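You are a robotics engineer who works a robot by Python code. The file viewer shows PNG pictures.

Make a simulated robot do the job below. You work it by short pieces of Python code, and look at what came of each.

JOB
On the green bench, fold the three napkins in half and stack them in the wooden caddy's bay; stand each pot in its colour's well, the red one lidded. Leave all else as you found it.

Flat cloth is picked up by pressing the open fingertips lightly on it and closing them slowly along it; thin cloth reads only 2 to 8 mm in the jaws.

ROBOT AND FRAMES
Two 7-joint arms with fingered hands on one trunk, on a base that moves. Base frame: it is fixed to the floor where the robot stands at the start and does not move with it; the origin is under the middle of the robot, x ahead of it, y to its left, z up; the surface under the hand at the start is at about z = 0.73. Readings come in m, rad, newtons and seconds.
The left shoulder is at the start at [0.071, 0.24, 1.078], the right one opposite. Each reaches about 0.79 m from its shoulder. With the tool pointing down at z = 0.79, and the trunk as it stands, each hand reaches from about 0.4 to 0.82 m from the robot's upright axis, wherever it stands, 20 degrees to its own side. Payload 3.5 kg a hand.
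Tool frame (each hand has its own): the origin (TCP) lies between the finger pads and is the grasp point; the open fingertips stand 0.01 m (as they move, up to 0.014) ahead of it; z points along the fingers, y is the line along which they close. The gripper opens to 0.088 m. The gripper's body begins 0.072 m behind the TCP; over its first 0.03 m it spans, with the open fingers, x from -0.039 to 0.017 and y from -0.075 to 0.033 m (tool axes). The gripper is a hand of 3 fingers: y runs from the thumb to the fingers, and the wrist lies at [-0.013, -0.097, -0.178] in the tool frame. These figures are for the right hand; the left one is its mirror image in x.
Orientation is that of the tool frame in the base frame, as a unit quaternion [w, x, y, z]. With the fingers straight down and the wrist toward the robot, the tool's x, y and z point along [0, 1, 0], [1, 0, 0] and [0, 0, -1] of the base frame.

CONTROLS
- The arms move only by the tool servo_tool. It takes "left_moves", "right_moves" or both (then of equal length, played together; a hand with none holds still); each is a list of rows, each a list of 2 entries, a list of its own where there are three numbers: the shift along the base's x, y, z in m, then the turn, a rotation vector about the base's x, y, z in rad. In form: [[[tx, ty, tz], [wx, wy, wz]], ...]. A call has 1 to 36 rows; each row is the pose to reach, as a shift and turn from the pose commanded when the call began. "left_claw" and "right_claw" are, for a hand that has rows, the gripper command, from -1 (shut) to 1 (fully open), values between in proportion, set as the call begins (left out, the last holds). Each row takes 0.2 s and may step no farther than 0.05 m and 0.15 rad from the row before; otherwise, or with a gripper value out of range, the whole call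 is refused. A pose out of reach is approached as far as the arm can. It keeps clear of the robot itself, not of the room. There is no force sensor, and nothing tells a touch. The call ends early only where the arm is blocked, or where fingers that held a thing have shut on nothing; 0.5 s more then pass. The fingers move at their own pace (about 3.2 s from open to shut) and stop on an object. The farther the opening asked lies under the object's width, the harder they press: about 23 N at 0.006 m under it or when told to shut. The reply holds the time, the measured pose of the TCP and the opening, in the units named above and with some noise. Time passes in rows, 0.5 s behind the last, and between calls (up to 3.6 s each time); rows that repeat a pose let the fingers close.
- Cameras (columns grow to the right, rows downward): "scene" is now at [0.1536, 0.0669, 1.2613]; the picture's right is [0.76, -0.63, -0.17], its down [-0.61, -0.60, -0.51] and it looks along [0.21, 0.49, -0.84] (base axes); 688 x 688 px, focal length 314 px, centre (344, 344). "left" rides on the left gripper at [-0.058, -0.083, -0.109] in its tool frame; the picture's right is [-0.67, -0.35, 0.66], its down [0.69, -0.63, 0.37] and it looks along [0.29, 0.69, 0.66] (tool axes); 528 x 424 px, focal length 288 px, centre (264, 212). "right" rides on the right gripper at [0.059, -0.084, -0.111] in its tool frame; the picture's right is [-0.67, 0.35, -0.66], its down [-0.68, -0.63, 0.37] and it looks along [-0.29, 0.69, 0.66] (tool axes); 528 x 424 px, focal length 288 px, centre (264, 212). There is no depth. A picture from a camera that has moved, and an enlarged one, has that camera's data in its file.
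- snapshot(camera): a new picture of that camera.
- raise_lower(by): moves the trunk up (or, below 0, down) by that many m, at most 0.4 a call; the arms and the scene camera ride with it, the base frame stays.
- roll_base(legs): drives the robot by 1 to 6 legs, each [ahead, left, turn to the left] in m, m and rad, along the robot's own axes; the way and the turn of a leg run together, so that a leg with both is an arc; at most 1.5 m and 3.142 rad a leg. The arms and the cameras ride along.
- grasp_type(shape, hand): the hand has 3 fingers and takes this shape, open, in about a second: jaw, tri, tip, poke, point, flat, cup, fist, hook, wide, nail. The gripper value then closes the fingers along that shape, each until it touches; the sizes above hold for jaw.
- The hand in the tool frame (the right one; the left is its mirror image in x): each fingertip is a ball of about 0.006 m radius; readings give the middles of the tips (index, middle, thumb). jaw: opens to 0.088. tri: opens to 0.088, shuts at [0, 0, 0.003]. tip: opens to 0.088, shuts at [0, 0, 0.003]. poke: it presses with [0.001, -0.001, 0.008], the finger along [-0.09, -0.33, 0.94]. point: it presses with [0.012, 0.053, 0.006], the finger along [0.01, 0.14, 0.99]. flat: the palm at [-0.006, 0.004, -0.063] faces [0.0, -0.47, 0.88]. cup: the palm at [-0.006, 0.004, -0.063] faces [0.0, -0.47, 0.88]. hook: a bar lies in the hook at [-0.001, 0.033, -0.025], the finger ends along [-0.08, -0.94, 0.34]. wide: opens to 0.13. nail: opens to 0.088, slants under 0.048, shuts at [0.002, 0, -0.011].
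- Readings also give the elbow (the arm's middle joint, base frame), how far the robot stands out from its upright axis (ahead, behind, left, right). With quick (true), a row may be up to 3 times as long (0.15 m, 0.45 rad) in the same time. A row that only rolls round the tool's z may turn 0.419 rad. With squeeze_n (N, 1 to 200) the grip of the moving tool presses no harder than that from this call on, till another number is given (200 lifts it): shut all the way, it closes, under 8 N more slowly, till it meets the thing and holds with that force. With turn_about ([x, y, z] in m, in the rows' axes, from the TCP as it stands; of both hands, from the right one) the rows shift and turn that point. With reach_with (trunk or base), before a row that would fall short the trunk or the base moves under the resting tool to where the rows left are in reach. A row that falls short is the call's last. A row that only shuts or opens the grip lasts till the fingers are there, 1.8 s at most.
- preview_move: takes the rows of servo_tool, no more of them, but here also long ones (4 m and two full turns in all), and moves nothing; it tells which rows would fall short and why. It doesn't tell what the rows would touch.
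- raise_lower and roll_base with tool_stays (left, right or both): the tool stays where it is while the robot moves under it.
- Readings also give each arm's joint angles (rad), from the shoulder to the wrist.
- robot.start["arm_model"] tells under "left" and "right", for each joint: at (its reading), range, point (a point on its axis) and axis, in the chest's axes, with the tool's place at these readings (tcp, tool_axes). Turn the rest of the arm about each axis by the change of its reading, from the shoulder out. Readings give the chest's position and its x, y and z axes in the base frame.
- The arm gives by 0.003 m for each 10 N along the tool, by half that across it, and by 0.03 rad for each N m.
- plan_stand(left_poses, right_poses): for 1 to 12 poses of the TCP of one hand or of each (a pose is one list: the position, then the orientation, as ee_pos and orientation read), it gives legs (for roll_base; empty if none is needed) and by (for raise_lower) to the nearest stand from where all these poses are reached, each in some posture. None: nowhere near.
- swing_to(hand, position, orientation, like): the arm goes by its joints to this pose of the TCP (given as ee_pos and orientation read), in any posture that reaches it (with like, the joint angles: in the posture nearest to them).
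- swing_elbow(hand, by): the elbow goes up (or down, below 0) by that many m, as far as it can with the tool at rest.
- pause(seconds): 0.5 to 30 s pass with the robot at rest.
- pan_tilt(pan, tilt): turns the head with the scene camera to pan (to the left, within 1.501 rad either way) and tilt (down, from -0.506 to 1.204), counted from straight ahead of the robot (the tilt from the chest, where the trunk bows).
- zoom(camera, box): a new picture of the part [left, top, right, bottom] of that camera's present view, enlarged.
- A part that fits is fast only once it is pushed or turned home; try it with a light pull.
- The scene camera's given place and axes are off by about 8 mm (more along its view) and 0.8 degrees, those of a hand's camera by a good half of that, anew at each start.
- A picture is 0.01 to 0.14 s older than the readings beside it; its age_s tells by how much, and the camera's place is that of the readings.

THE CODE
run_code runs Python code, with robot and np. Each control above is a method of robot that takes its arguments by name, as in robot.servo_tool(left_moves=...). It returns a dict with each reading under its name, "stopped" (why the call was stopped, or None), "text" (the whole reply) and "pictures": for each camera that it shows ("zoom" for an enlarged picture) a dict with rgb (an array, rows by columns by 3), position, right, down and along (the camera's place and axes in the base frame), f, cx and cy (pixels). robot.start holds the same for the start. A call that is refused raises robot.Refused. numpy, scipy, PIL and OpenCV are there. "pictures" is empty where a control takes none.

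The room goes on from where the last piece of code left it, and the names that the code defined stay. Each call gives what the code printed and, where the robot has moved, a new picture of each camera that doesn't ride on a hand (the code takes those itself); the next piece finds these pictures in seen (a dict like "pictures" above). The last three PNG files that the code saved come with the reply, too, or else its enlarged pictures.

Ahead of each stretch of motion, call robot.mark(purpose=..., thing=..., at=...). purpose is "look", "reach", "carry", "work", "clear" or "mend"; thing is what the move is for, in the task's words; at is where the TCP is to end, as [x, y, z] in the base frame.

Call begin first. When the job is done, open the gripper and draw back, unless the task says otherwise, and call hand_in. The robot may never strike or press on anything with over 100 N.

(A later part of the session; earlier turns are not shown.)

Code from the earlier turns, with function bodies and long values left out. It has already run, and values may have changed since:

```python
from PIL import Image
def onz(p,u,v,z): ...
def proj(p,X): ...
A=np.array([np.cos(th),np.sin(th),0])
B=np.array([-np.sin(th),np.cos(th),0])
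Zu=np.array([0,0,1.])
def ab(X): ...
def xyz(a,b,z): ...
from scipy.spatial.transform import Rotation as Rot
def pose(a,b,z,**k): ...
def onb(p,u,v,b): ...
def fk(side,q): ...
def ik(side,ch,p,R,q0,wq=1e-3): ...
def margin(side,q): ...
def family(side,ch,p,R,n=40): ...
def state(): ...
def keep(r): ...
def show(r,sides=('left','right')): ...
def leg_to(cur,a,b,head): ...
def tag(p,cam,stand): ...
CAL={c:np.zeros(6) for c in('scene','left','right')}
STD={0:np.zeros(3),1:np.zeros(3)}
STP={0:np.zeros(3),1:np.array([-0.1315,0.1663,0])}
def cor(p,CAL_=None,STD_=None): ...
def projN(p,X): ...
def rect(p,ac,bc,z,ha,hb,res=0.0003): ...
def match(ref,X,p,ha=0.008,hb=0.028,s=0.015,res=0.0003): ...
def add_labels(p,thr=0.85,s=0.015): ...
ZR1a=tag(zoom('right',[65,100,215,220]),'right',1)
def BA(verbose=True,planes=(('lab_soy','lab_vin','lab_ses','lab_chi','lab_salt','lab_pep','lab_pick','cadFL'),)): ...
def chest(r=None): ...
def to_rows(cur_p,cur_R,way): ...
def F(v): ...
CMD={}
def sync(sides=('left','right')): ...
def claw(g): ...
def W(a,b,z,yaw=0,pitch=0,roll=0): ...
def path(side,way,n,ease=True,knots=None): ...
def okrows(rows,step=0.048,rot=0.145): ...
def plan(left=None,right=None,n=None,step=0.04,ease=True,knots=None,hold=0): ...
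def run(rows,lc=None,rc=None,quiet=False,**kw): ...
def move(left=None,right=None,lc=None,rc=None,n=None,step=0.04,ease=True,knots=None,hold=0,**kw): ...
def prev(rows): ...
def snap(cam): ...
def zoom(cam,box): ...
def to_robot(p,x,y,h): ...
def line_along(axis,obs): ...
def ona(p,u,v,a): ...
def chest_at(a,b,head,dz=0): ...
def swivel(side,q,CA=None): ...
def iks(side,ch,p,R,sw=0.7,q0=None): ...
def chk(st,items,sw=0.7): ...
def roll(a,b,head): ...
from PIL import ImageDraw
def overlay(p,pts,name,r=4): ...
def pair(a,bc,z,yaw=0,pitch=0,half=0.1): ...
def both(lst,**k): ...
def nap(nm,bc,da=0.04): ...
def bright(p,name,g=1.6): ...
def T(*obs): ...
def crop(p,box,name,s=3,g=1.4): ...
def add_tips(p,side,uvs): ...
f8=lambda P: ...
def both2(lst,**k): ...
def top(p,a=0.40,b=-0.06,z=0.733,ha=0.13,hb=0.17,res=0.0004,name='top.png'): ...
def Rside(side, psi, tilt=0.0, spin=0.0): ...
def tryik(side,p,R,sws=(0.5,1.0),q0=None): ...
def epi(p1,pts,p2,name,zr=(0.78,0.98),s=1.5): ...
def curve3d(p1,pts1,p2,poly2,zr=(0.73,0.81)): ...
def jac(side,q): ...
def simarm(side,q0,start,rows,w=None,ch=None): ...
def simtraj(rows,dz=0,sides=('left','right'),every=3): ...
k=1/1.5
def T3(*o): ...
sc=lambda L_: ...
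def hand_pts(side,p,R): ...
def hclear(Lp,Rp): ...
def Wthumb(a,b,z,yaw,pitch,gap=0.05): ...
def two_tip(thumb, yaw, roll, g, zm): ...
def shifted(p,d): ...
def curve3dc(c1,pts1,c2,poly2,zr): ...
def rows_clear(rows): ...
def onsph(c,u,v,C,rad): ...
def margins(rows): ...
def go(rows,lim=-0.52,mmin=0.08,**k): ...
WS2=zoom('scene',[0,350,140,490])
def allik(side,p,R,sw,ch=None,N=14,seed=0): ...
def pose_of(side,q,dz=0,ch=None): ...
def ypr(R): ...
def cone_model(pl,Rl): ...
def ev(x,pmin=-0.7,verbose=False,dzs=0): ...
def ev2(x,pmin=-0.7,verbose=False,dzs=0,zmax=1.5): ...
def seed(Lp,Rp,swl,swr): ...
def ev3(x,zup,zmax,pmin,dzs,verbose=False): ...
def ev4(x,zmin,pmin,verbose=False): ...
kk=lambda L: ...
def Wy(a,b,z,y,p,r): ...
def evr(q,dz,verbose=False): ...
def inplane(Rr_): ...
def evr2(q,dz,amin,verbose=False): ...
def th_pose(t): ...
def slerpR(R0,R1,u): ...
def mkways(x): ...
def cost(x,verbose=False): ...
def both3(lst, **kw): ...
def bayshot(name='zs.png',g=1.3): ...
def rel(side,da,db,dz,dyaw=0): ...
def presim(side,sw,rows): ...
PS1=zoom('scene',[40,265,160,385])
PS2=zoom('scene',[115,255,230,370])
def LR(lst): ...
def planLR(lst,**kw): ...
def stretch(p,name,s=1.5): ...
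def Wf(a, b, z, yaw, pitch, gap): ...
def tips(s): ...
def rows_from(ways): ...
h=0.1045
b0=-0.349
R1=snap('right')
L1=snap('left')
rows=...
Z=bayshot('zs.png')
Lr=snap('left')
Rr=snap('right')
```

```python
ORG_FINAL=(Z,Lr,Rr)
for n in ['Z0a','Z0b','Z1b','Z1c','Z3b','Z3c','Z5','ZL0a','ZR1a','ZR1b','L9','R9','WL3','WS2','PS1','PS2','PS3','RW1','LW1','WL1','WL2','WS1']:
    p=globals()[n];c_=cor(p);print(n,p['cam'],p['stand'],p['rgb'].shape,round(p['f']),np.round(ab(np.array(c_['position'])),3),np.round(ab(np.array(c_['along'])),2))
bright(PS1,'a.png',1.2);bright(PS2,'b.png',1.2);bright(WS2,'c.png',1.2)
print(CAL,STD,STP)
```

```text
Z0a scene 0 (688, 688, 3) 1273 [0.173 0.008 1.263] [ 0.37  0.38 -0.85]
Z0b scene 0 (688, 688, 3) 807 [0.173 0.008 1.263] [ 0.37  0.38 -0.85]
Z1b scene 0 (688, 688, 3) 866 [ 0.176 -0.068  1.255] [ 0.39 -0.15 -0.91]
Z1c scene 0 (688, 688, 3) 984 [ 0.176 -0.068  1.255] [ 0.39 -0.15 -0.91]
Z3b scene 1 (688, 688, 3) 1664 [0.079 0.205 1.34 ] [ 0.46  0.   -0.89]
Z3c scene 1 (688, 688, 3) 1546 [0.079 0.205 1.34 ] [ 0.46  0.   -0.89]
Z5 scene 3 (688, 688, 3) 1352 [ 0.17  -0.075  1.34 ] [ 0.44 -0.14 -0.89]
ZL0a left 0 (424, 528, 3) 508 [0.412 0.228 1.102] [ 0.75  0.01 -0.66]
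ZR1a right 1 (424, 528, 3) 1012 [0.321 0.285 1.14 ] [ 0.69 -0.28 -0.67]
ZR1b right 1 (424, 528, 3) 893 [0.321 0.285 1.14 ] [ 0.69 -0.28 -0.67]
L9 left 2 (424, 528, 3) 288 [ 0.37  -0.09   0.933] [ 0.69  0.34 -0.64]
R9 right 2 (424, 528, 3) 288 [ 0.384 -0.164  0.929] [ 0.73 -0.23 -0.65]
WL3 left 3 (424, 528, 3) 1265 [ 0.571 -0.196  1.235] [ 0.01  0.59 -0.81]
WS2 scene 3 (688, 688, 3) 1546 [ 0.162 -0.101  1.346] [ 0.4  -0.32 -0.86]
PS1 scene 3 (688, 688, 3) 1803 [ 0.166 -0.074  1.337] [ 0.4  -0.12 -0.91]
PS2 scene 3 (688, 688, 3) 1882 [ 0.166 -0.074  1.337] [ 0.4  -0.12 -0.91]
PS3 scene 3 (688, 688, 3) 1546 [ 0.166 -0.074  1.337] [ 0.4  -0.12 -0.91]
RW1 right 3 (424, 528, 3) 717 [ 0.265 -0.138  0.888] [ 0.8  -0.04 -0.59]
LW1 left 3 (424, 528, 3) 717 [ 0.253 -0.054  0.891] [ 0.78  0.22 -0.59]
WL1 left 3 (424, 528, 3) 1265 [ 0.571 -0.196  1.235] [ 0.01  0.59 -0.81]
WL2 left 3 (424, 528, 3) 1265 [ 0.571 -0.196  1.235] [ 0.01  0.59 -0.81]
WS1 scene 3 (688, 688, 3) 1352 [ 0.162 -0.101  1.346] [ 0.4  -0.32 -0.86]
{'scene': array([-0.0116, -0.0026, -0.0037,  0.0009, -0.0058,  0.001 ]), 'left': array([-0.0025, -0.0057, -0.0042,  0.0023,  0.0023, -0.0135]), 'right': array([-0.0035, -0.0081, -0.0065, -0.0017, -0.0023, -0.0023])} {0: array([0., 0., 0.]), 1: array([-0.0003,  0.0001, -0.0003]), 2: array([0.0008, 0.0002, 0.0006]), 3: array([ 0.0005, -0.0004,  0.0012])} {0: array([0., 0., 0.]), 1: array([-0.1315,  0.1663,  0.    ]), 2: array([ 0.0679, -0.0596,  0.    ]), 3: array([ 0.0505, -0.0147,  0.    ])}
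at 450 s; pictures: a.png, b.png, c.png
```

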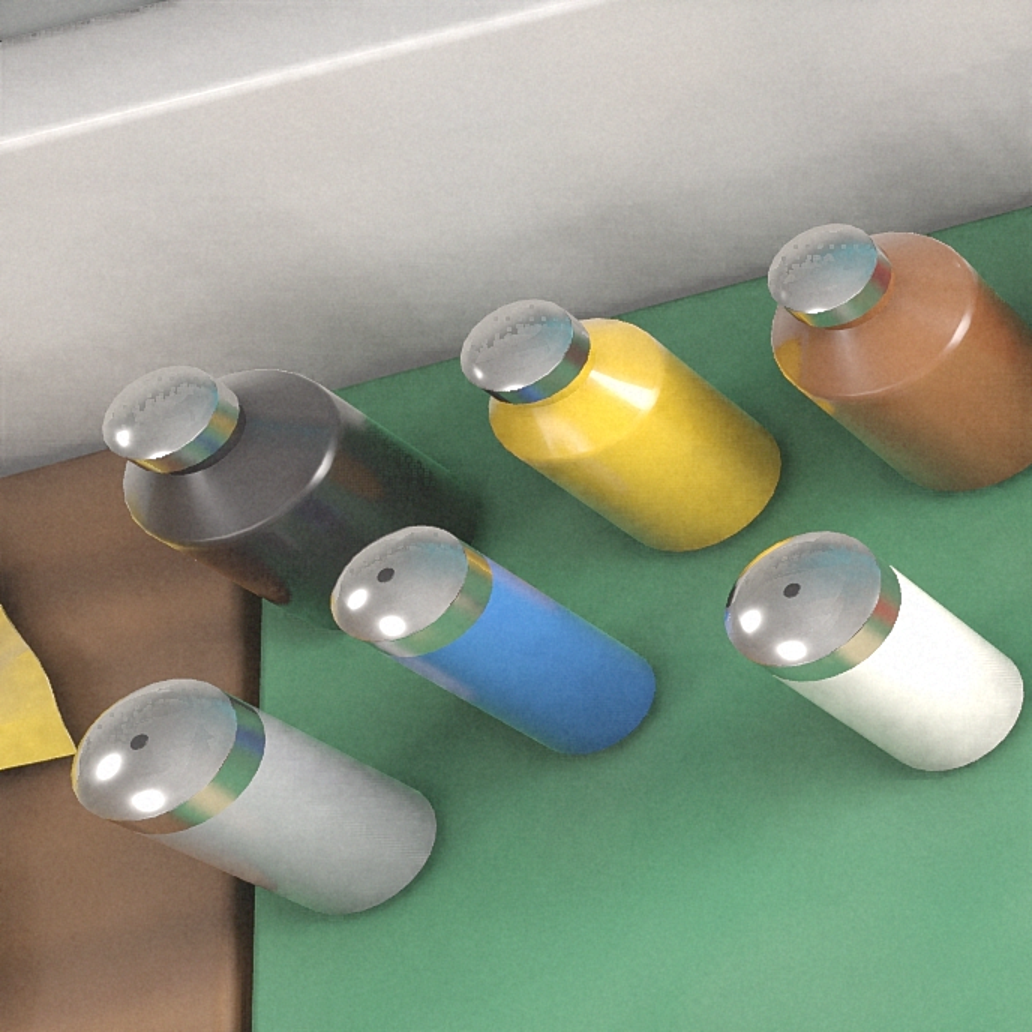

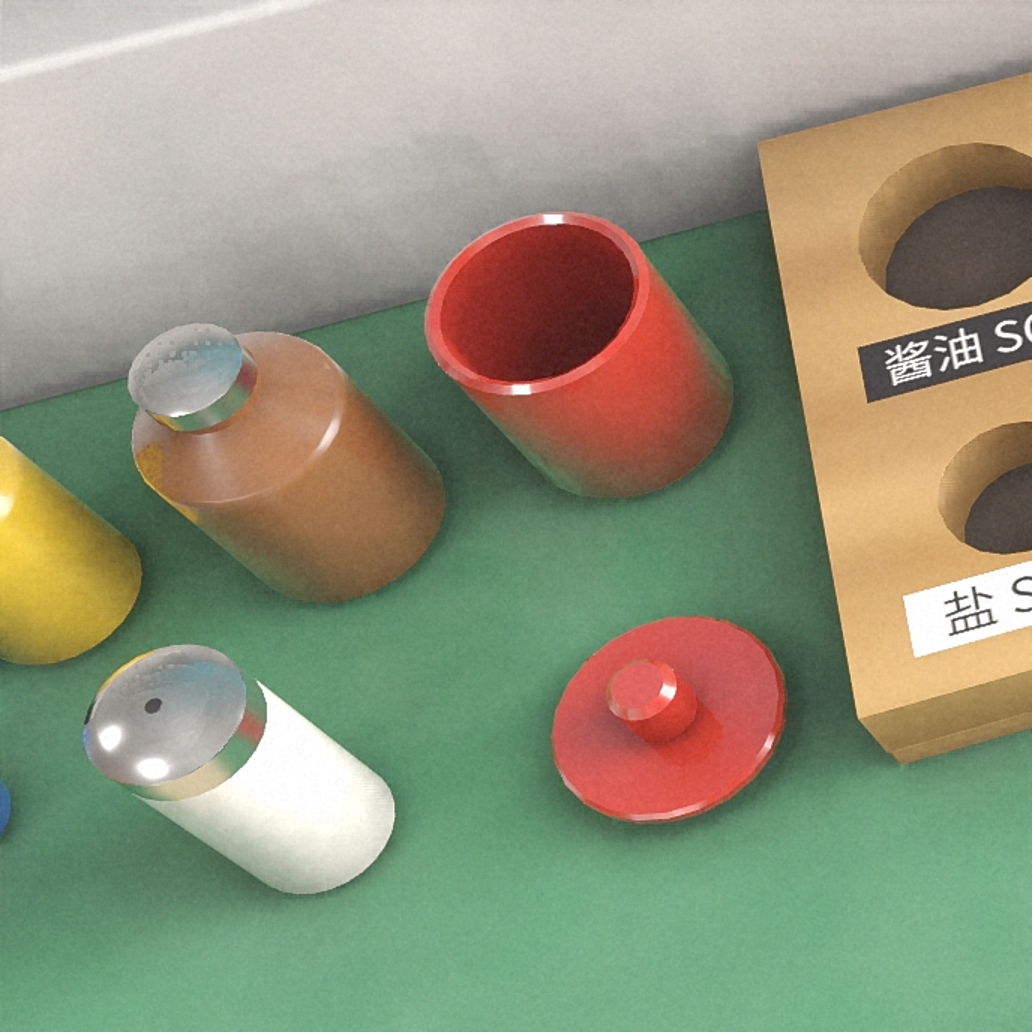

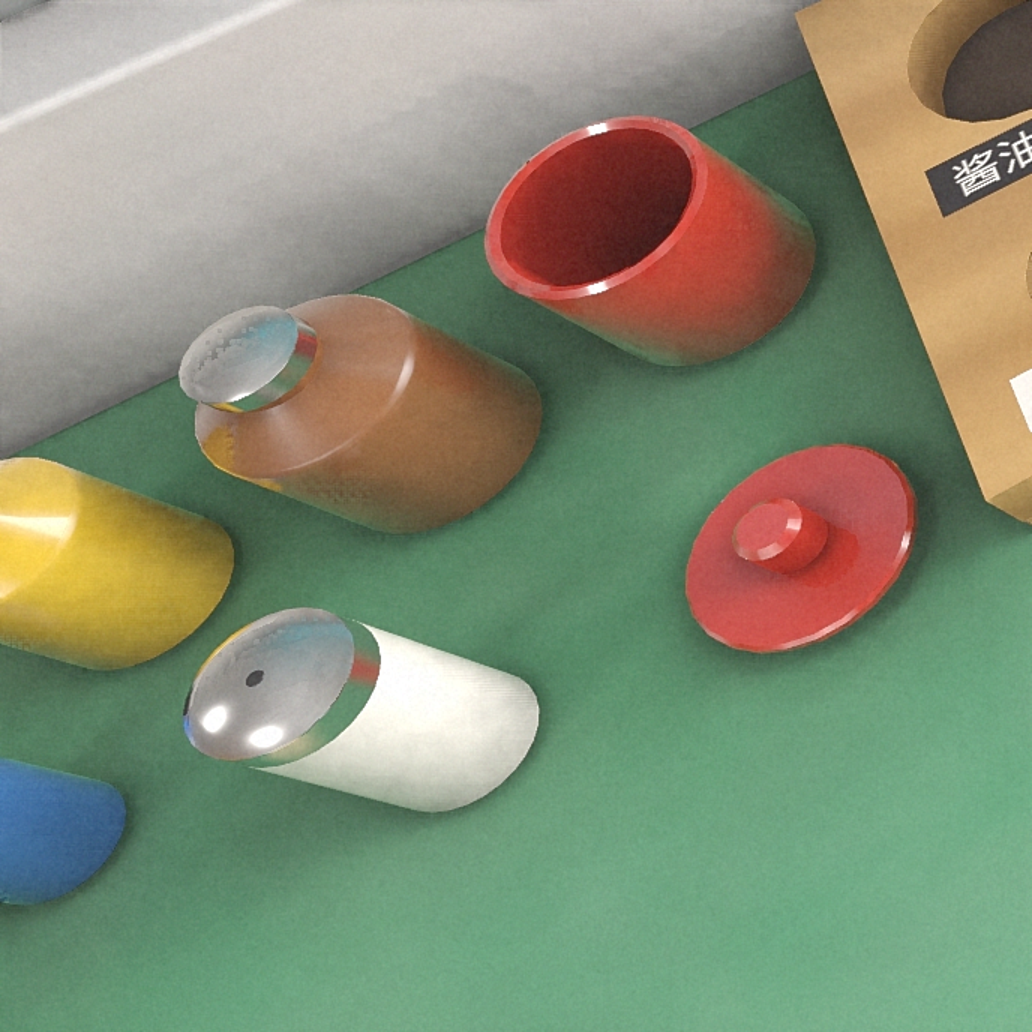

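```python
from scipy.optimize import least_squares
from scipy import ndimage as ndi
ZB=0.7295
def abN(X): X=np.asarray(X);return np.stack([X@A,X@B,X[...,2]],-1)
def xyzN(P): P=np.asarray(P,float);return P[...,0:1]*A+P[...,1:2]*B+P[...,2:3]*Zu
def arc(c,a,b,z,r,t0,t1,n=40):
    # angles counted from the direction toward the camera
    o=abN(np.array(c['position']));ph=np.arctan2(o[1]-b,o[0]-a);t=ph+np.radians(np.linspace(t0,t1,n))
    return xyzN(np.c_[a+r*np.cos(t),b+r*np.sin(t),np.full(n,z)])
def sidel(c,a,b,r,z0,z1,sg,n=20):
    o=abN(np.array(c['position']));ph=np.arctan2(o[1]-b,o[0]-a);d=np.hypot(o[0]-a,o[1]-b);t=ph+sg*np.arccos(r/d)
    return xyzN(np.c_[np.full(n,a+r*np.cos(t)),np.full(n,b+r*np.sin(t)),np.linspace(z0,z1,n)])
def edges(p,uv,w,sig=1.0):
    key='_sm%.1f'%sig
    if key not in p: p[key]=np.stack([ndi.gaussian_filter(np.sqrt(p['rgb'][...,i]/255.),sig) for i in range(3)],-1)
    im=p[key];t=np.gradient(uv,axis=0);t/=np.linalg.norm(t,axis=1)[:,None]+1e-9;nr=np.c_[-t[:,1],t[:,0]]
    s=np.arange(-w,w+.01,0.25);out=[]
    for q,n_,t_ in zip(uv,nr,t):
        if not(3<q[0]<im.shape[1]-3 and 3<q[1]<im.shape[0]-3): out.append((0,0));continue
        v=0
        for j in(-2,0,2):
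            P=q+j*t_+s[:,None]*n_-0.5
            v=v+np.stack([ndi.map_coordinates(im[...,i],[P[:,1],P[:,0]],order=1,mode='nearest') for i in range(3)],-1)/3
        g_=np.linalg.norm(np.gradient(v,axis=0),axis=1)*4;i=np.argmax(g_*np.exp(-(s/w)**2*0.7));out.append((s[i],g_[i]))
    out=np.array(out);return uv+out[:,:1]*nr,nr,out[:,1]
def efit(model,x0,pics,ws=(12,6,3),gmin=0.012,prior=None,corr=True):
    x=np.array(x0,float);C=[cor(p) if corr else p for p in pics]
    for w in ws:
        E=[[edges(p,projN(c,X),w) for X in model(x,c,i)] for i,(p,c) in enumerate(zip(pics,C))]
        def res(y):
            r=[]
            for i,(c,Ei) in enumerate(zip(C,E)):
                for X,(q,nr,g_) in zip(model(y,c,i),Ei): r.append(((projN(c,X)-q)*nr).sum(1)*(g_>gmin))
            r.append((y-np.array(x0))/(np.array(prior) if prior is not None else 0.02))
            return np.concatenate(r)
        s=least_squares(res,x,loss='cauchy',f_scale=0.8,x_scale=0.001);x=s.x
    r=res(x);r=r[r!=0];return x,float(np.median(np.abs(r)))
def overlay(p,curves,name,g=1.2,sc=1.5,corr=True):
    c=cor(p) if corr else p
    im=(255*(p['rgb']/255.)**(1/g)).clip(0,255).astype(np.uint8);im=Image.fromarray(im).resize((int(im.shape[1]*sc),int(im.shape[0]*sc)),Image.BICUBIC);d=ImageDraw.Draw(im)
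    for X in curves:
        for u,v in projN(c,X)*sc: d.ellipse([u-1,v-1,u+1,v+1],fill=(255,0,255))
    im.save(name)
c1=cor(PS1);c2=cor(PS2)
def circ3(c,pts,z):
    P=np.array([ab(onz(c,u*k,v*k,z))[:2] for u,v in pts]);M=np.c_[2*P,np.ones(len(P))];s=np.linalg.lstsq(M,(P**2).sum(1),rcond=None)[0];return np.round([s[0],s[1],np.sqrt(s[2]+s[0]**2+s[1]**2)],4)
print('grey',circ3(c1,[(300,905),(340,913),(390,897),(425,865),(437,825),(425,797)],ZB))
print('blue',circ3(c1,[(555,746),(590,754),(630,735),(653,700),(652,668)],ZB))
print('white',circ3(c1,[(905,762),(935,771),(985,755),(1017,715),(1020,675)],ZB))
print('yellow',circ3(c1,[(645,542),(680,551),(735,535),(772,495),(780,455),(770,428)],ZB))
print('brown',circ3(c2,[(285,592),(325,602),(385,585),(432,542),(445,500),(435,468)],ZB))
print('red',circ3(c2,[(570,490),(615,499),(675,480),(720,440),(733,395),(722,360)],ZB))
```

```text
grey [0.5528 0.3723 0.0172]
blue [0.5757 0.3178 0.0138]
white [0.5478 0.2345 0.0167]
yellow [0.6327 0.2924 0.02  ]
brown [0.6324 0.2233 0.0232]
red [0.6431 0.1532 0.0252]
at 450 s; pictures: none, as the robot has not moved
```

```python
POT={'grey':[0.5528,0.3723,0.0172],'blue':[0.5757,0.3178,0.0138],'white':[0.5478,0.2345,0.0167],'yellow':[0.6327,0.2924,0.02],'brown':[0.6324,0.2233,0.0232],'red':[0.6431,0.1532,0.0252],'black':[0.633,0.366,0.025]}
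def body(x,c,i=0,h=0.04): return [arc(c,x[0],x[1],ZB+0.0005,x[2],-75,75,30),sidel(c,x[0],x[1],x[2],ZB+0.004,ZB+h,1,14),sidel(c,x[0],x[1],x[2],ZB+0.004,ZB+h,-1,14)]
def montage(files,name,cols=2,size=760):
    ims=[Image.open(f) for f in files];ims=[im.resize((size,int(size*im.size[1]/im.size[0])),Image.LANCZOS) for im in ims]
    rows=(len(ims)+cols-1)//cols;H=max(im.size[1] for im in ims);M=Image.new('RGB',(size*cols,H*rows))
    for i,im in enumerate(ims): M.paste(im,((i%cols)*size,(i//cols)*H))
    M.save(name)
import os;os.makedirs('/tmp/o',exist_ok=True)
fs=[]
for n in ['Z0a','Z3b','Z3c','ZL0a','ZR1a','WL3']:
    p=globals()[n];c=cor(p);overlay(p,[X for v in POT.values() for X in body(v,c)],'/tmp/o/%s.png'%n);fs.append('/tmp/o/%s.png'%n)
montage(fs[:2],'a.png');montage(fs[2:4],'b.png');montage(fs[4:],'c.png')
```

```text
at 450 s; pictures: a.png, b.png, c.png
```

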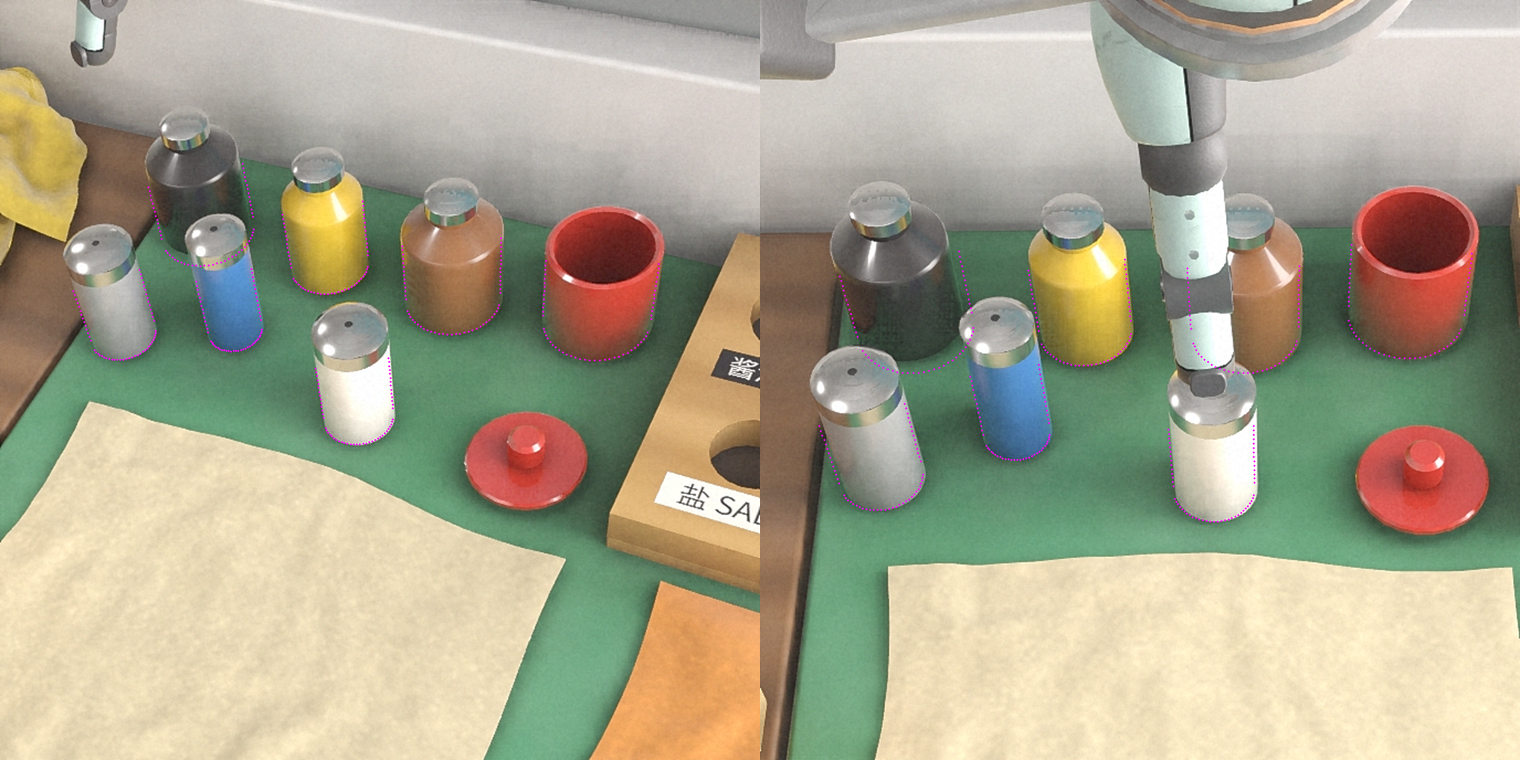

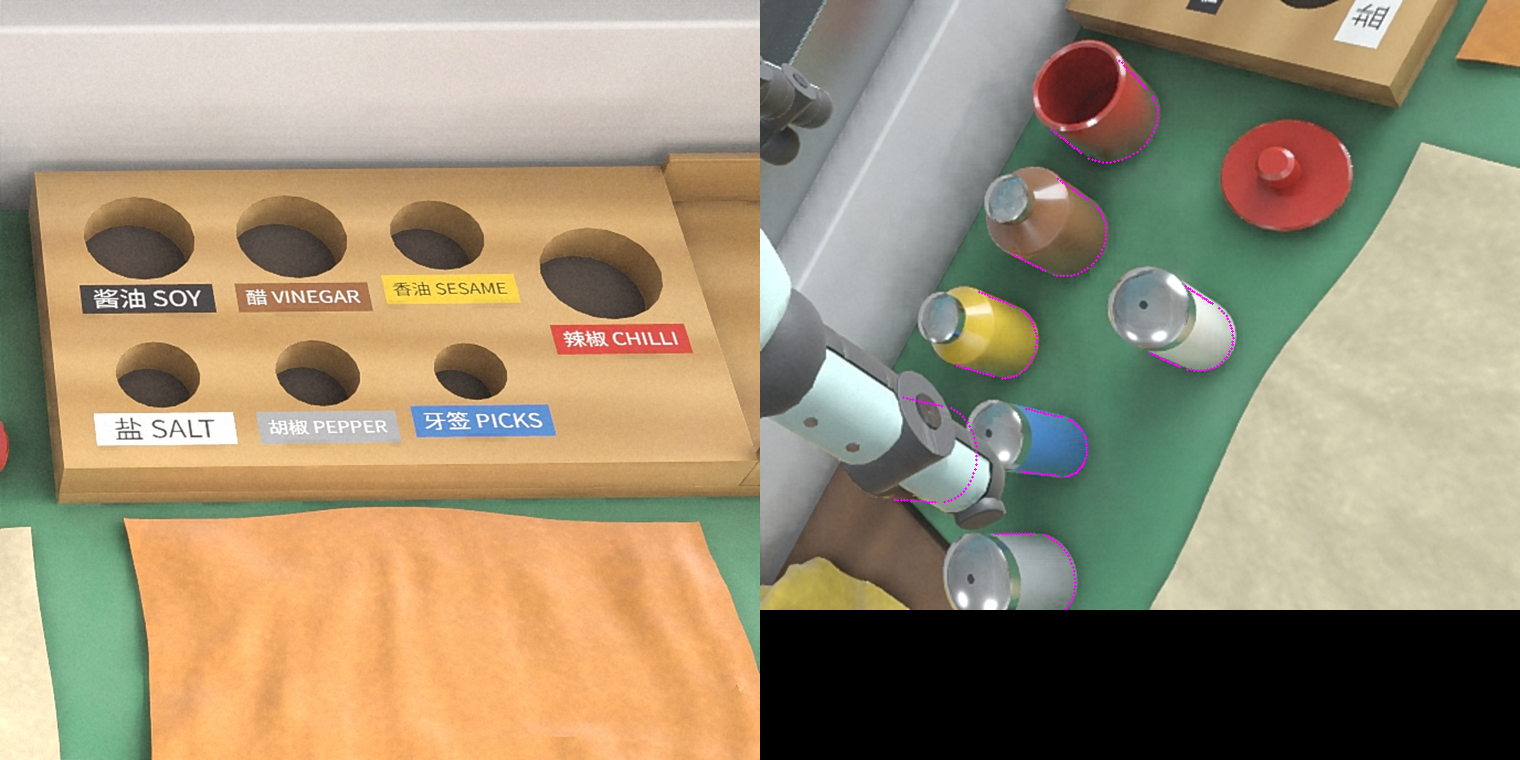

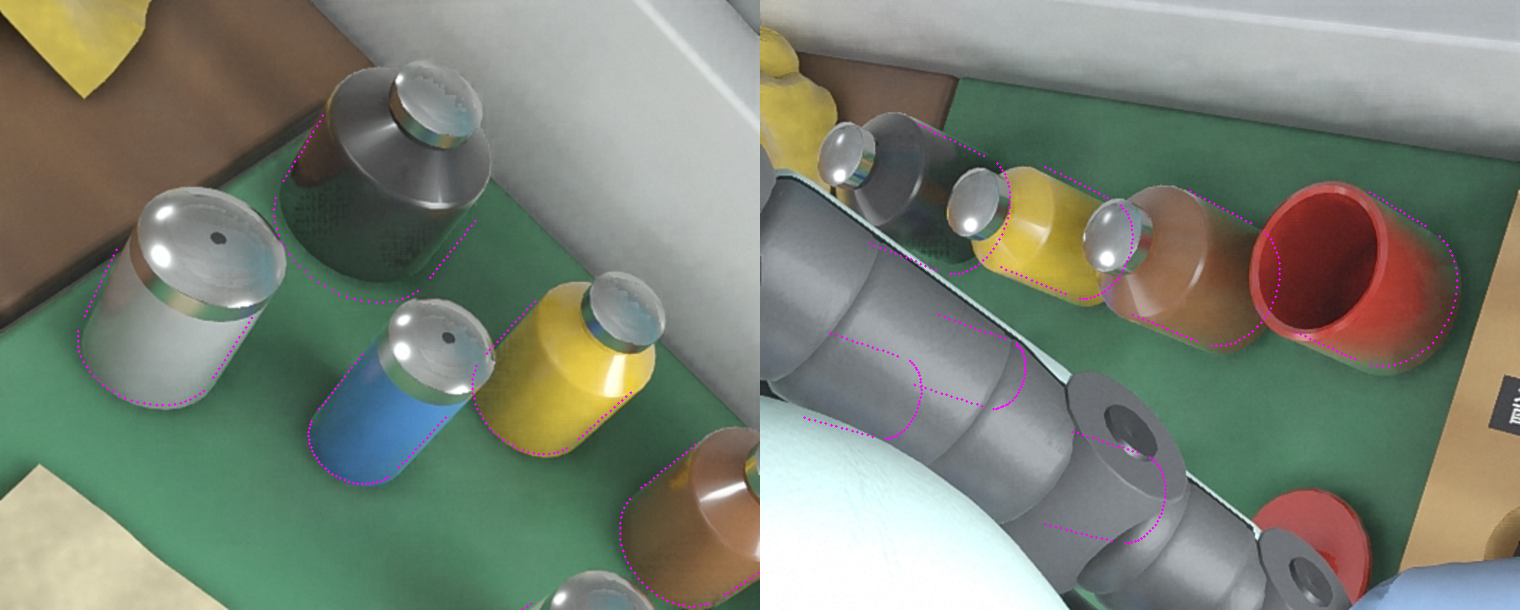

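```python
POT['black']=[0.636,0.369,0.0232]
views={'grey':['PS1','Z0a','Z3b','ZR1a'],'blue':['PS1','Z0a','Z3b','ZR1a','ZL0a'],'white':['PS1','PS2','WS2','Z0a','Z3b','ZL0a'],'yellow':['PS1','Z0a','Z3b','ZR1a','ZL0a'],'brown':['PS2','WS2','Z0a','ZL0a'],'red':['PS2','WS2','Z0a','Z3b','ZL0a'],'black':['Z0a','Z3b','ZR1a']}
for n,vs in views.items():
    print(n)
    for v in vs:
        x_,e=efit(body,POT[n],[globals()[v]],ws=(8,4,2.5));print('   ',v,np.round(x_,4),round(e,2))
    x_,e=efit(body,POT[n],[globals()[v] for v in vs],ws=(8,5,4));print('   all',np.round(x_,4),round(e,2));POT[n]=list(x_)
```

```text
grey
    PS1 [0.5522 0.3717 0.0169] 0.02
    Z0a [0.5528 0.3716 0.0169] 0.01
    Z3b [0.5528 0.371  0.017 ] 0.03
    ZR1a [0.5525 0.3708 0.017 ] 0.01
   all [0.5522 0.371  0.0167] 0.51
blue
    PS1 [0.5761 0.3185 0.0145] 0.01
    Z0a [0.5768 0.3184 0.0146] 0.03
    Z3b [0.5766 0.3176 0.0145] 0.04
    ZR1a [0.5763 0.3173 0.0145] 0.01
    ZL0a [0.5761 0.3179 0.0146] 0.02
   all [0.576  0.3177 0.0143] 0.51
white
    PS1 [0.5477 0.2343 0.017 ] 0.02
    PS2 [0.5477 0.2343 0.017 ] 0.01
    WS2 [0.5476 0.2341 0.017 ] 0.03
    Z0a [0.548  0.2341 0.017 ] 0.02
    Z3b [0.5481 0.2336 0.017 ] 0.02
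    ZL0a [0.5475 0.2336 0.0171] 0.01
   all [0.5475 0.234  0.0169] 0.48
yellow
    PS1 [0.6321 0.2925 0.02  ] 0.01
    Z0a [0.6326 0.2922 0.02  ] 0.01
    Z3b [0.6326 0.2915 0.02  ] 0.02
    ZR1a [0.6324 0.2911 0.0201] 0.03
    ZL0a [0.632  0.2916 0.0201] 0.03
   all [0.6319 0.2917 0.0198] 0.51
brown
    PS2 [0.6327 0.2237 0.024 ] 0.02
    WS2 [0.6324 0.2235 0.024 ] 0.06
    Z0a [0.6331 0.2234 0.024 ] 0.03
    ZL0a [0.6324 0.2228 0.024 ] 0.06
   all [0.6325 0.2235 0.0239] 0.48
red
    PS2 [0.6436 0.1535 0.026 ] 0.24
    WS2 [0.6433 0.1534 0.026 ] 0.2
    Z0a [0.6438 0.153  0.026 ] 0.02
    Z3b [0.6439 0.1521 0.026 ] 0.03
    ZL0a [0.6433 0.1518 0.0261] 0.02
   all [0.643  0.1529 0.0257] 0.66
black
    Z0a [0.6369 0.3696 0.0231] 0.43
    Z3b [0.6378 0.37   0.0235] 0.31
    ZR1a [0.6382 0.3696 0.024 ] 0.24
   all [0.6376 0.3699 0.0235] 0.48
at 450 s; pictures: none, as the robot has not moved
```

```python
POT={'grey':[0.5524,0.3713,0.017],'blue':[0.5763,0.3180,0.0145],'white':[0.5477,0.2340,0.017],'yellow':[0.6323,0.2919,0.020],'brown':[0.6326,0.2233,0.024],'red':[0.6435,0.1528,0.026],'black':[0.638,0.370,0.024]}
def profile(p,n,name,res=0.00015,hw=0.034,z0=0.715,z1=0.83):
    # picture resampled on the vertical plane through the pot's axis, square to the view
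    c=cor(p);x_,_=efit(body,POT[n],[p],ws=(6,3,2.5));a,b=x_[:2];o=abN(np.array(c['position']));d=np.array([a-o[0],b-o[1]]);el=np.arctan2(o[2]-0.79,np.linalg.norm(d));d/=np.linalg.norm(d);t=np.array([d[1],-d[0]])
    u=np.arange(-hw,hw,res);z=np.arange(z1,z0,-res);U,Zz=np.meshgrid(u,z);P=xyzN(np.stack([a+U*t[0],b+U*t[1],Zz],-1));uv=projN(c,P)-0.5
    im=np.stack([ndi.map_coordinates(p['rgb'][...,i].astype(float),[uv[...,1],uv[...,0]],order=1) for i in range(3)],-1).astype(np.uint8)
    im=Image.fromarray(im);dr=ImageDraw.Draw(im)
    for zz in np.arange(0.72,z1,0.005):
        y=(z1-zz)/res;dr.line([0,y,12,y],fill='white');dr.line([im.size[0]/2-3,y,im.size[0]/2+3,y],fill='cyan');dr.text((14,y-5),'%.3f'%zz,fill='white')
    for uu in np.arange(-0.03,0.031,0.005): dr.line([(uu+hw)/res,0,(uu+hw)/res,10],fill='white')
    dr.text((60,14),'%s tan el %.2f'%(n,np.tan(el)),fill='red');im.save(name)
fs=[]
for n,v in [('black',ZR1a),('yellow',PS1),('brown',PS2),('red',PS2),('white',PS2),('grey',PS1),('blue',PS1)]:
    profile(v,n,'/tmp/o/%s.png'%n);fs.append('/tmp/o/%s.png'%n)
montage(fs[:4],'a.png',4,454);montage(fs[4:],'b.png',3,454)
```

```text
at 450 s; pictures: blue.png, a.png, b.png
```

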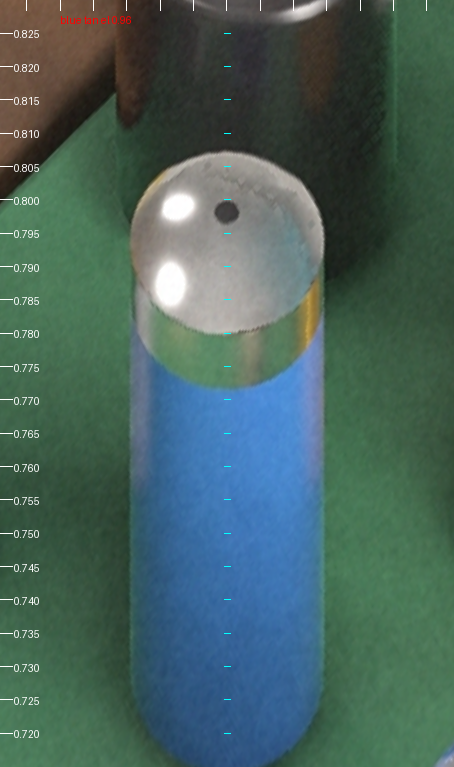

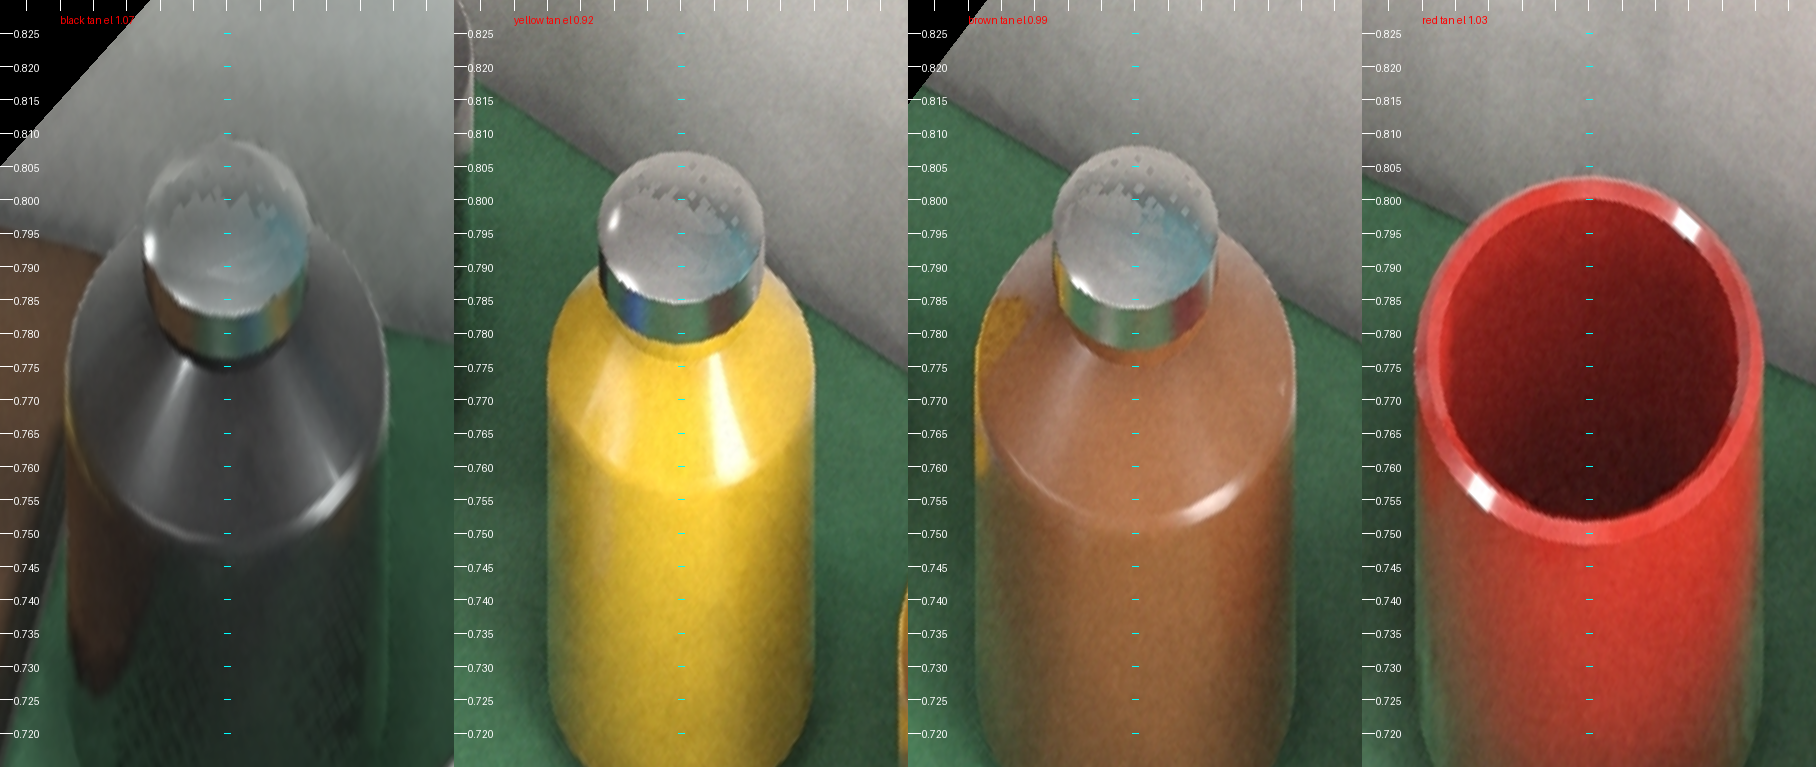

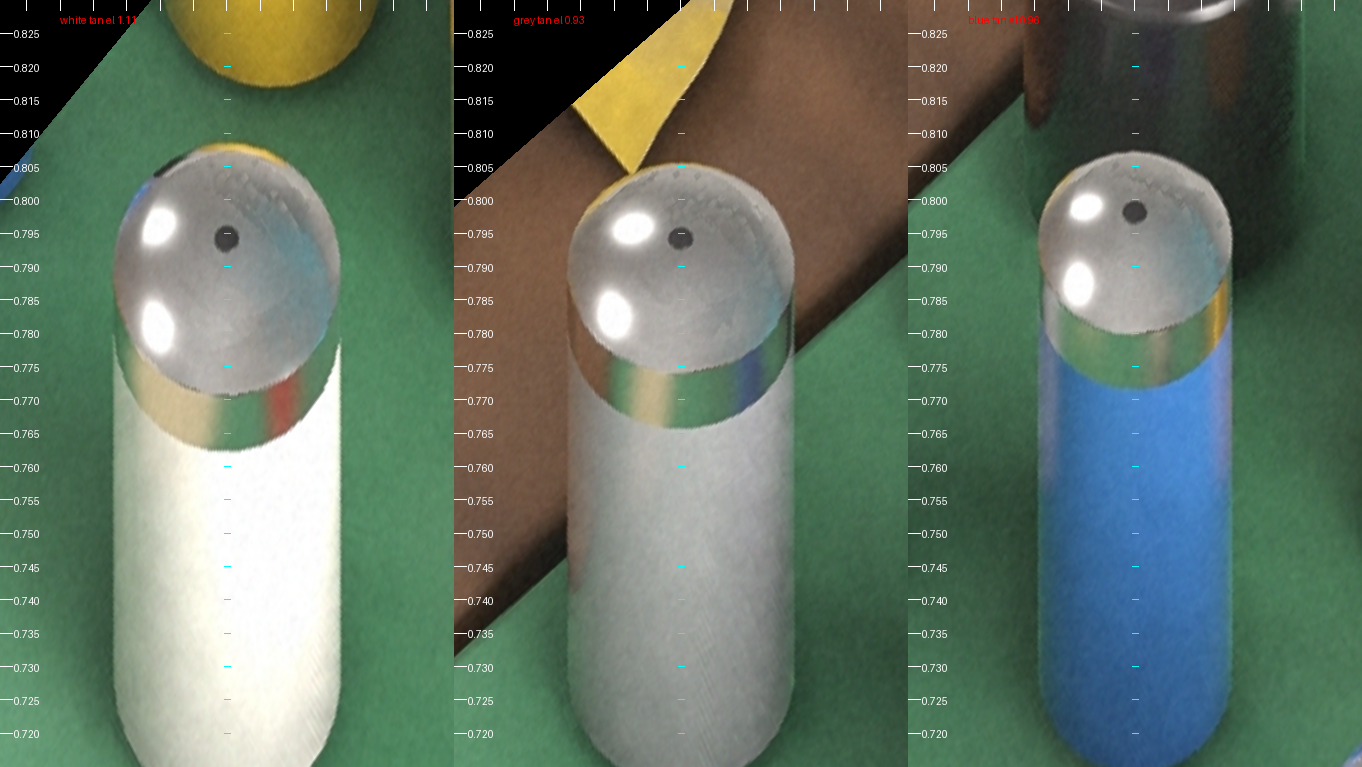

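```python
WELL={'black':[0.660,0.059],'brown':[0.664,-0.012],'yellow':[0.667,-0.080],'red':[0.647,-0.152],'white':[0.579,0.057],'grey':[0.583,-0.014],'blue':[0.585,-0.082]}
def simway(side,q0,start,way,ch=None):
    out=[];q=np.array(q0);cur=start
    for p,R_ in way:
        d=p-cur[0];w=Rot.from_matrix(R_@cur[1].T).as_rotvec();n=int(max(np.linalg.norm(d)/0.04,np.linalg.norm(w)/0.13))+1
        o=simarm(side,q,cur,[[d*i/n,w*i/n] for i in range(1,n+1)],ch=ch);q=o[-1][0];cur=(p,R_)
        out.append((q,o[-1][1],min(margin(side,x[0]).min() for x in o)))
    return out
for dz in (0,-0.06):
  for yp,yw in [(0,0),(0,-0.5),(-0.4,-0.4),(-0.4,-0.8),(-0.8,-0.8)]:
    ch=(chest()[0]+[0,0,dz],chest()[1]);way=[W(0.50,0.0,0.90,yp,0.2)]
    for n in ['black','red']:
        way+=[W(*POT[n][:2],0.80,yp,0),W(*WELL[n],0.80,yw,0)]
    o=simway('left',state()['left_joint angles'],(CMD['left'][0]+[0,0,dz],CMD['left'][1]),way,ch)
    print(dz,yp,yw)
    for q,e,m in o: print('    ',np.round(q,2),np.round(e,3),round(m,2))
```

```text
0 0 0
     [ 0.53  0.62 -0.66  2.35  0.89 -2.43  2.1 ] [0.342 0.271 0.933] 0.16
     [ 0.19  1.46 -0.53  1.51  1.2  -0.61  0.84] [0.291 0.446 1.112] 0.15
     [ 0.69  0.82 -0.69  1.63  0.85 -1.48  1.52] [0.386 0.3   0.994] 0.8
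     [ 0.51  1.06 -0.61  1.76  0.89 -1.3   1.43] [0.348 0.372 1.022] 0.76
     [ 1.02  0.29 -0.83  1.17  0.72 -1.61  1.7 ] [0.413 0.114 0.991] 0.69
0 0 -0.5
     [ 0.53  0.62 -0.66  2.35  0.89 -2.43  2.1 ] [0.342 0.271 0.933] 0.16
     [ 0.19  1.46 -0.53  1.51  1.2  -0.61  0.84] [0.291 0.446 1.112] 0.15
     [ 0.7   0.95 -0.74  1.59  1.05 -1.05  0.83] [0.387 0.327 1.02 ] 0.84
     [ 0.5   1.06 -0.6   1.76  0.89 -1.3   1.43] [0.348 0.372 1.021] 0.76
     [ 1.    0.44 -0.87  1.25  0.86 -1.25  1.09] [0.423 0.155 0.999] 0.77
0 -0.4 -0.4
     [ 0.88  1.15 -1.09  2.42  0.8  -1.63  1.93] [0.402 0.348 1.081] 0.09
     [ 0.77  1.61 -1.39  1.38  2.56 -0.28 -0.73] [0.332 0.427 1.166] 0.11
     [ 1.91  0.69 -2.78  1.6   2.81  0.39 -0.23] [0.469 0.155 1.244] -0.21
     [ 1.87  0.99 -2.76  1.69  2.56  0.4  -0.29] [0.458 0.244 1.246] -0.21
     [ 2.    0.03 -2.93  1.24  3.46  0.12 -0.06] [ 0.405 -0.027  1.21 ] -0.6
0 -0.4 -0.8
     [ 0.88  1.15 -1.09  2.42  0.8  -1.63  1.93] [0.402 0.348 1.081] 0.09
     [ 0.77  1.61 -1.39  1.38  2.56 -0.28 -0.73] [0.332 0.427 1.166] 0.11
     [ 1.71  0.98 -2.39  1.5   2.21  0.07 -0.18] [0.465 0.243 1.211] 0.17
     [ 1.88  0.96 -2.81  1.69  2.5   0.43 -0.2 ] [0.46  0.235 1.248] -0.24
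     [ 1.87  0.33 -2.59  1.2   2.75  0.06 -0.1 ] [0.451 0.048 1.203] -0.23
0 -0.8 -0.8
     [ 1.23  1.38 -1.51  2.37  0.57 -0.9   1.61] [0.403 0.366 1.171] 0.14
     [ 1.45  1.4  -2.52  1.13  0.44  0.78  0.9 ] [0.398 0.369 1.191] 0.05
     [ 1.63  1.04 -2.24  1.51  0.84 -0.07  1.16] [0.46  0.263 1.198] 0.05
     [ 1.6   1.25 -2.3   1.57  0.73  0.08  1.06] [0.432 0.321 1.207] 0.27
     [ 1.71  0.51 -2.19  1.21  1.25 -0.28  1.2 ] [0.47  0.103 1.174] 0.34
-0.06 0 0
     [ 0.51  0.27 -0.38  2.41  1.01 -2.81  1.94] [0.313 0.188 0.836] 0.05
     [ 0.07  0.98  0.3   1.61  1.23 -1.36  0.59] [0.256 0.414 0.936] 0.08
     [ 0.6   0.57 -0.25  1.73  0.85 -1.84  1.32] [0.362 0.257 0.885] 0.7
     [ 0.4   0.74 -0.1   1.85  0.96 -1.74  1.19] [0.323 0.327 0.891] 0.66
     [ 0.96  0.17 -0.5   1.29  0.63 -1.86  1.56] [0.394 0.095 0.915] 0.58
-0.06 0 -0.5
     [ 0.51  0.27 -0.38  2.41  1.01 -2.81  1.94] [0.313 0.188 0.836] 0.05
     [ 0.07  0.98  0.3   1.61  1.23 -1.36  0.59] [0.256 0.414 0.936] 0.08
     [ 0.58  0.69 -0.23  1.69  1.1  -1.54  0.7 ] [0.363 0.29  0.901] 0.75
     [ 0.4   0.73 -0.09  1.85  0.95 -1.74  1.18] [0.323 0.325 0.889] 0.66
     [ 0.93  0.3  -0.51  1.37  0.82 -1.56  0.98] [0.404 0.135 0.915] 0.67
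-0.06 -0.4 -0.4
     [ 0.84  1.12 -0.79  2.49  1.09 -1.83  1.86] [0.401 0.346 1.015] 0.03
     [ 0.34  1.67 -0.74  1.47  2.14 -0.5  -0.26] [0.299 0.446 1.116] 0.04
     [ 0.9   1.12 -0.93  1.73  1.14 -1.13  1.13] [0.408 0.34  1.023] 0.75
     [ 0.73  1.38 -0.88  1.81  1.19 -0.9   0.97] [0.364 0.4   1.059] 0.7
     [ 1.18  0.55 -1.03  1.38  1.03 -1.39  1.38] [0.452 0.164 0.992] 0.7
-0.06 -0.4 -0.8
     [ 0.84  1.12 -0.79  2.49  1.09 -1.83  1.86] [0.401 0.346 1.015] 0.03
     [ 0.34  1.67 -0.74  1.47  2.14 -0.5  -0.26] [0.299 0.446 1.116] 0.04
     [ 0.92  1.16 -0.94  1.62  1.47 -0.9   0.42] [0.407 0.345 1.032] 0.83
     [ 0.73  1.38 -0.88  1.81  1.19 -0.9   0.97] [0.364 0.4   1.059] 0.7
     [ 1.18  0.62 -1.04  1.34  1.21 -1.11  0.79] [0.455 0.182 1.   ] 0.71
-0.06 -0.8 -0.8
     [ 1.22  1.46 -1.27  2.44  0.9  -0.97  1.44] [0.39  0.379 1.129] 0.07
     [ 0.88  1.66 -1.39  1.27  2.94 -0.75 -1.14] [0.331 0.427 1.128] -0.08
     [ 1.68  1.19 -2.09  1.62  1.54 -0.26  0.5 ] [0.443 0.296 1.162] 0.07
     [ 1.53  1.45 -1.96  1.69  1.92 -0.28 -0.07] [0.399 0.365 1.156] 0.48
     [ 1.69  0.67 -1.91  1.34  1.39 -0.53  1.02] [0.476 0.146 1.129] 0.45
at 450 s; pictures: none, as the robot has not moved
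```

```python
rows=plan(left=[W(0.55,-0.08,0.875,-0.06,0.40),W(0.625,0.11,0.865,0,0.05),W(0.6435,0.1513,0.82,0,0)],right=[W(0.43,-0.43,0.89,0.2,0.85)],step=0.042)
print(len(rows['left']));simtraj(rows,every=2)
```

```text
15
left 0 [ 0.502 -0.229  0.847] [ 0.94  0.14 -1.33  1.54  0.18 -2.13  2.38] [0.369 0.085 0.953] m 0.54
left 2 [ 0.515 -0.183  0.86 ] [ 0.89  0.29 -1.24  1.75  0.29 -2.16  2.3 ] [0.383 0.13  0.953] m 0.69
left 4 [ 0.535 -0.122  0.872] [ 0.84  0.47 -1.11  1.95  0.45 -2.15  2.22] [0.394 0.187 0.96 ] m 0.56
left 6 [ 0.56  -0.054  0.875] [ 0.8   0.7  -0.99  2.07  0.64 -2.04  2.14] [0.401 0.252 0.984] m 0.44
left 8 [0.589 0.02  0.873] [ 0.77  0.95 -0.88  2.09  0.82 -1.82  2.01] [0.397 0.317 1.026] m 0.42
left 10 [0.615 0.084 0.868] [ 0.74  1.13 -0.82  2.02  0.95 -1.58  1.83] [0.385 0.359 1.062] m 0.49
left 12 [0.633 0.128 0.854] [ 0.7   1.22 -0.8   1.92  1.   -1.39  1.66] [0.374 0.378 1.077] m 0.6
left 14 [0.644 0.151 0.82 ] [ 0.66  1.21 -0.82  1.8   0.95 -1.25  1.56] [0.368 0.381 1.069] m 0.71
right 0 [ 0.495 -0.453  0.844] [ 0.22  0.44  0.04  1.65  1.52 -0.64 -0.75] [ 0.03  -0.417  0.887] m 0.84
right 2 [ 0.487 -0.45   0.849] [ 0.19  0.44  0.05  1.69  1.52 -0.64 -0.75] [ 0.022 -0.416  0.886] m 0.83
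right 4 [ 0.477 -0.447  0.856] [ 0.16  0.45  0.06  1.74  1.52 -0.63 -0.74] [ 0.012 -0.415  0.885] m 0.78
right 6 [ 0.466 -0.443  0.864] [ 0.12  0.45  0.07  1.79  1.53 -0.63 -0.73] [ 0.    -0.413  0.885] m 0.72
right 8 [ 0.455 -0.439  0.872] [ 0.08  0.45  0.08  1.84  1.54 -0.63 -0.72] [-0.011 -0.411  0.885] m 0.67
right 10 [ 0.445 -0.435  0.88 ] [ 0.05  0.46  0.09  1.89  1.55 -0.63 -0.72] [-0.022 -0.409  0.885] m 0.62
right 12 [ 0.436 -0.432  0.886] [ 0.02  0.46  0.09  1.93  1.56 -0.63 -0.72] [-0.031 -0.408  0.885] m 0.58
right 14 [ 0.43 -0.43  0.89] [ 0.    0.46  0.1   1.96  1.56 -0.63 -0.72] [-0.037 -0.406  0.886] m 0.56
at 450 s; pictures: none, as the robot has not moved
```

```python
robot.mark(purpose='look',thing='pots and wells',at=F(CMD['left'][0]))
r=keep(robot.pan_tilt(pan=0.15,tilt=0.95))
robot.mark(purpose='reach',thing='red pot',at=F(xyz(0.6435,0.1513,0.768)))
r=go(rows,lc=claw(0.072),rc=1.0)
def zat(cam,a,b,z,half=55):
    S_=snap(cam);u,v=proj(cor(S_),xyz(a,b,z));H,W_=S_['rgb'].shape[:2];hy=half*H/W_
    u=np.clip(u,half,W_-half);v=np.clip(v,hy,H-hy);return zoom(cam,[u-half,v-hy,u+half,v+hy])
WA=zat('scene',0.62,0.02,0.755,58);WB=zat('scene',0.62,-0.11,0.755,58);LA=snap('left')
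bright(WA,'a.png',1.2);bright(WB,'b.png',1.2);overlay(LA,[X for v in POT.values() for X in body(v,cor(LA))],'c.png',sc=2)
```

```text
{'left': ('margin 0.42', 'elbow b min 0.085', [0.66, 1.2, -0.81, 1.8, 0.96, -1.25, 1.55]), 'right': ('margin 0.55', 'elbow b min -0.417', [0.01, 0.46, 0.1, 1.96, 1.55, -0.63, -0.71])}
left rows 15 err mm [-0.1 -0.4  0.4] tips [[-0.0051, 0.0427, 0.0042], [0.0094, 0.0423, 0.0041], [0.0008, -0.0428, 0.0037]]
right rows 15 err mm [ 0.2  0.3 -0.3] tips [[0.0058, 0.0489, 0.0028], [-0.0099, 0.0509, 0.003], [-0.0003, -0.0496, 0.0009]]
left ab [0.6434 0.1509 0.8204] yaw,pitch,roll [-0.003 -0.     0.   ] gap 0.0739 elbow [0.37  0.382 1.068] q [0.661, 1.203, -0.819, 1.806, 0.951, -1.253, 1.562]
right ab [ 0.4302 -0.4297  0.8897] yaw,pitch,roll [0.194 0.847 0.003] gap 0.0829 elbow [-0.036 -0.406  0.888] q [0.003, 0.466, 0.096, 1.951, 1.566, -0.614, -0.719]
t 455.8 base [ 0.0417 -0.0323] -0.308 chest [ 0.0477 -0.0353  1.1615] [0.9898, 0.0648, -0.1269] out [0.58, 0.26, 0.57, 0.44]
left joints allow a turn about the tool's z of : [0.698, -1.222]
right joints allow a turn about the tool's z of : [0.698, -6.283]
at 456 s; pictures: scene, a.png, b.png, c.png
```

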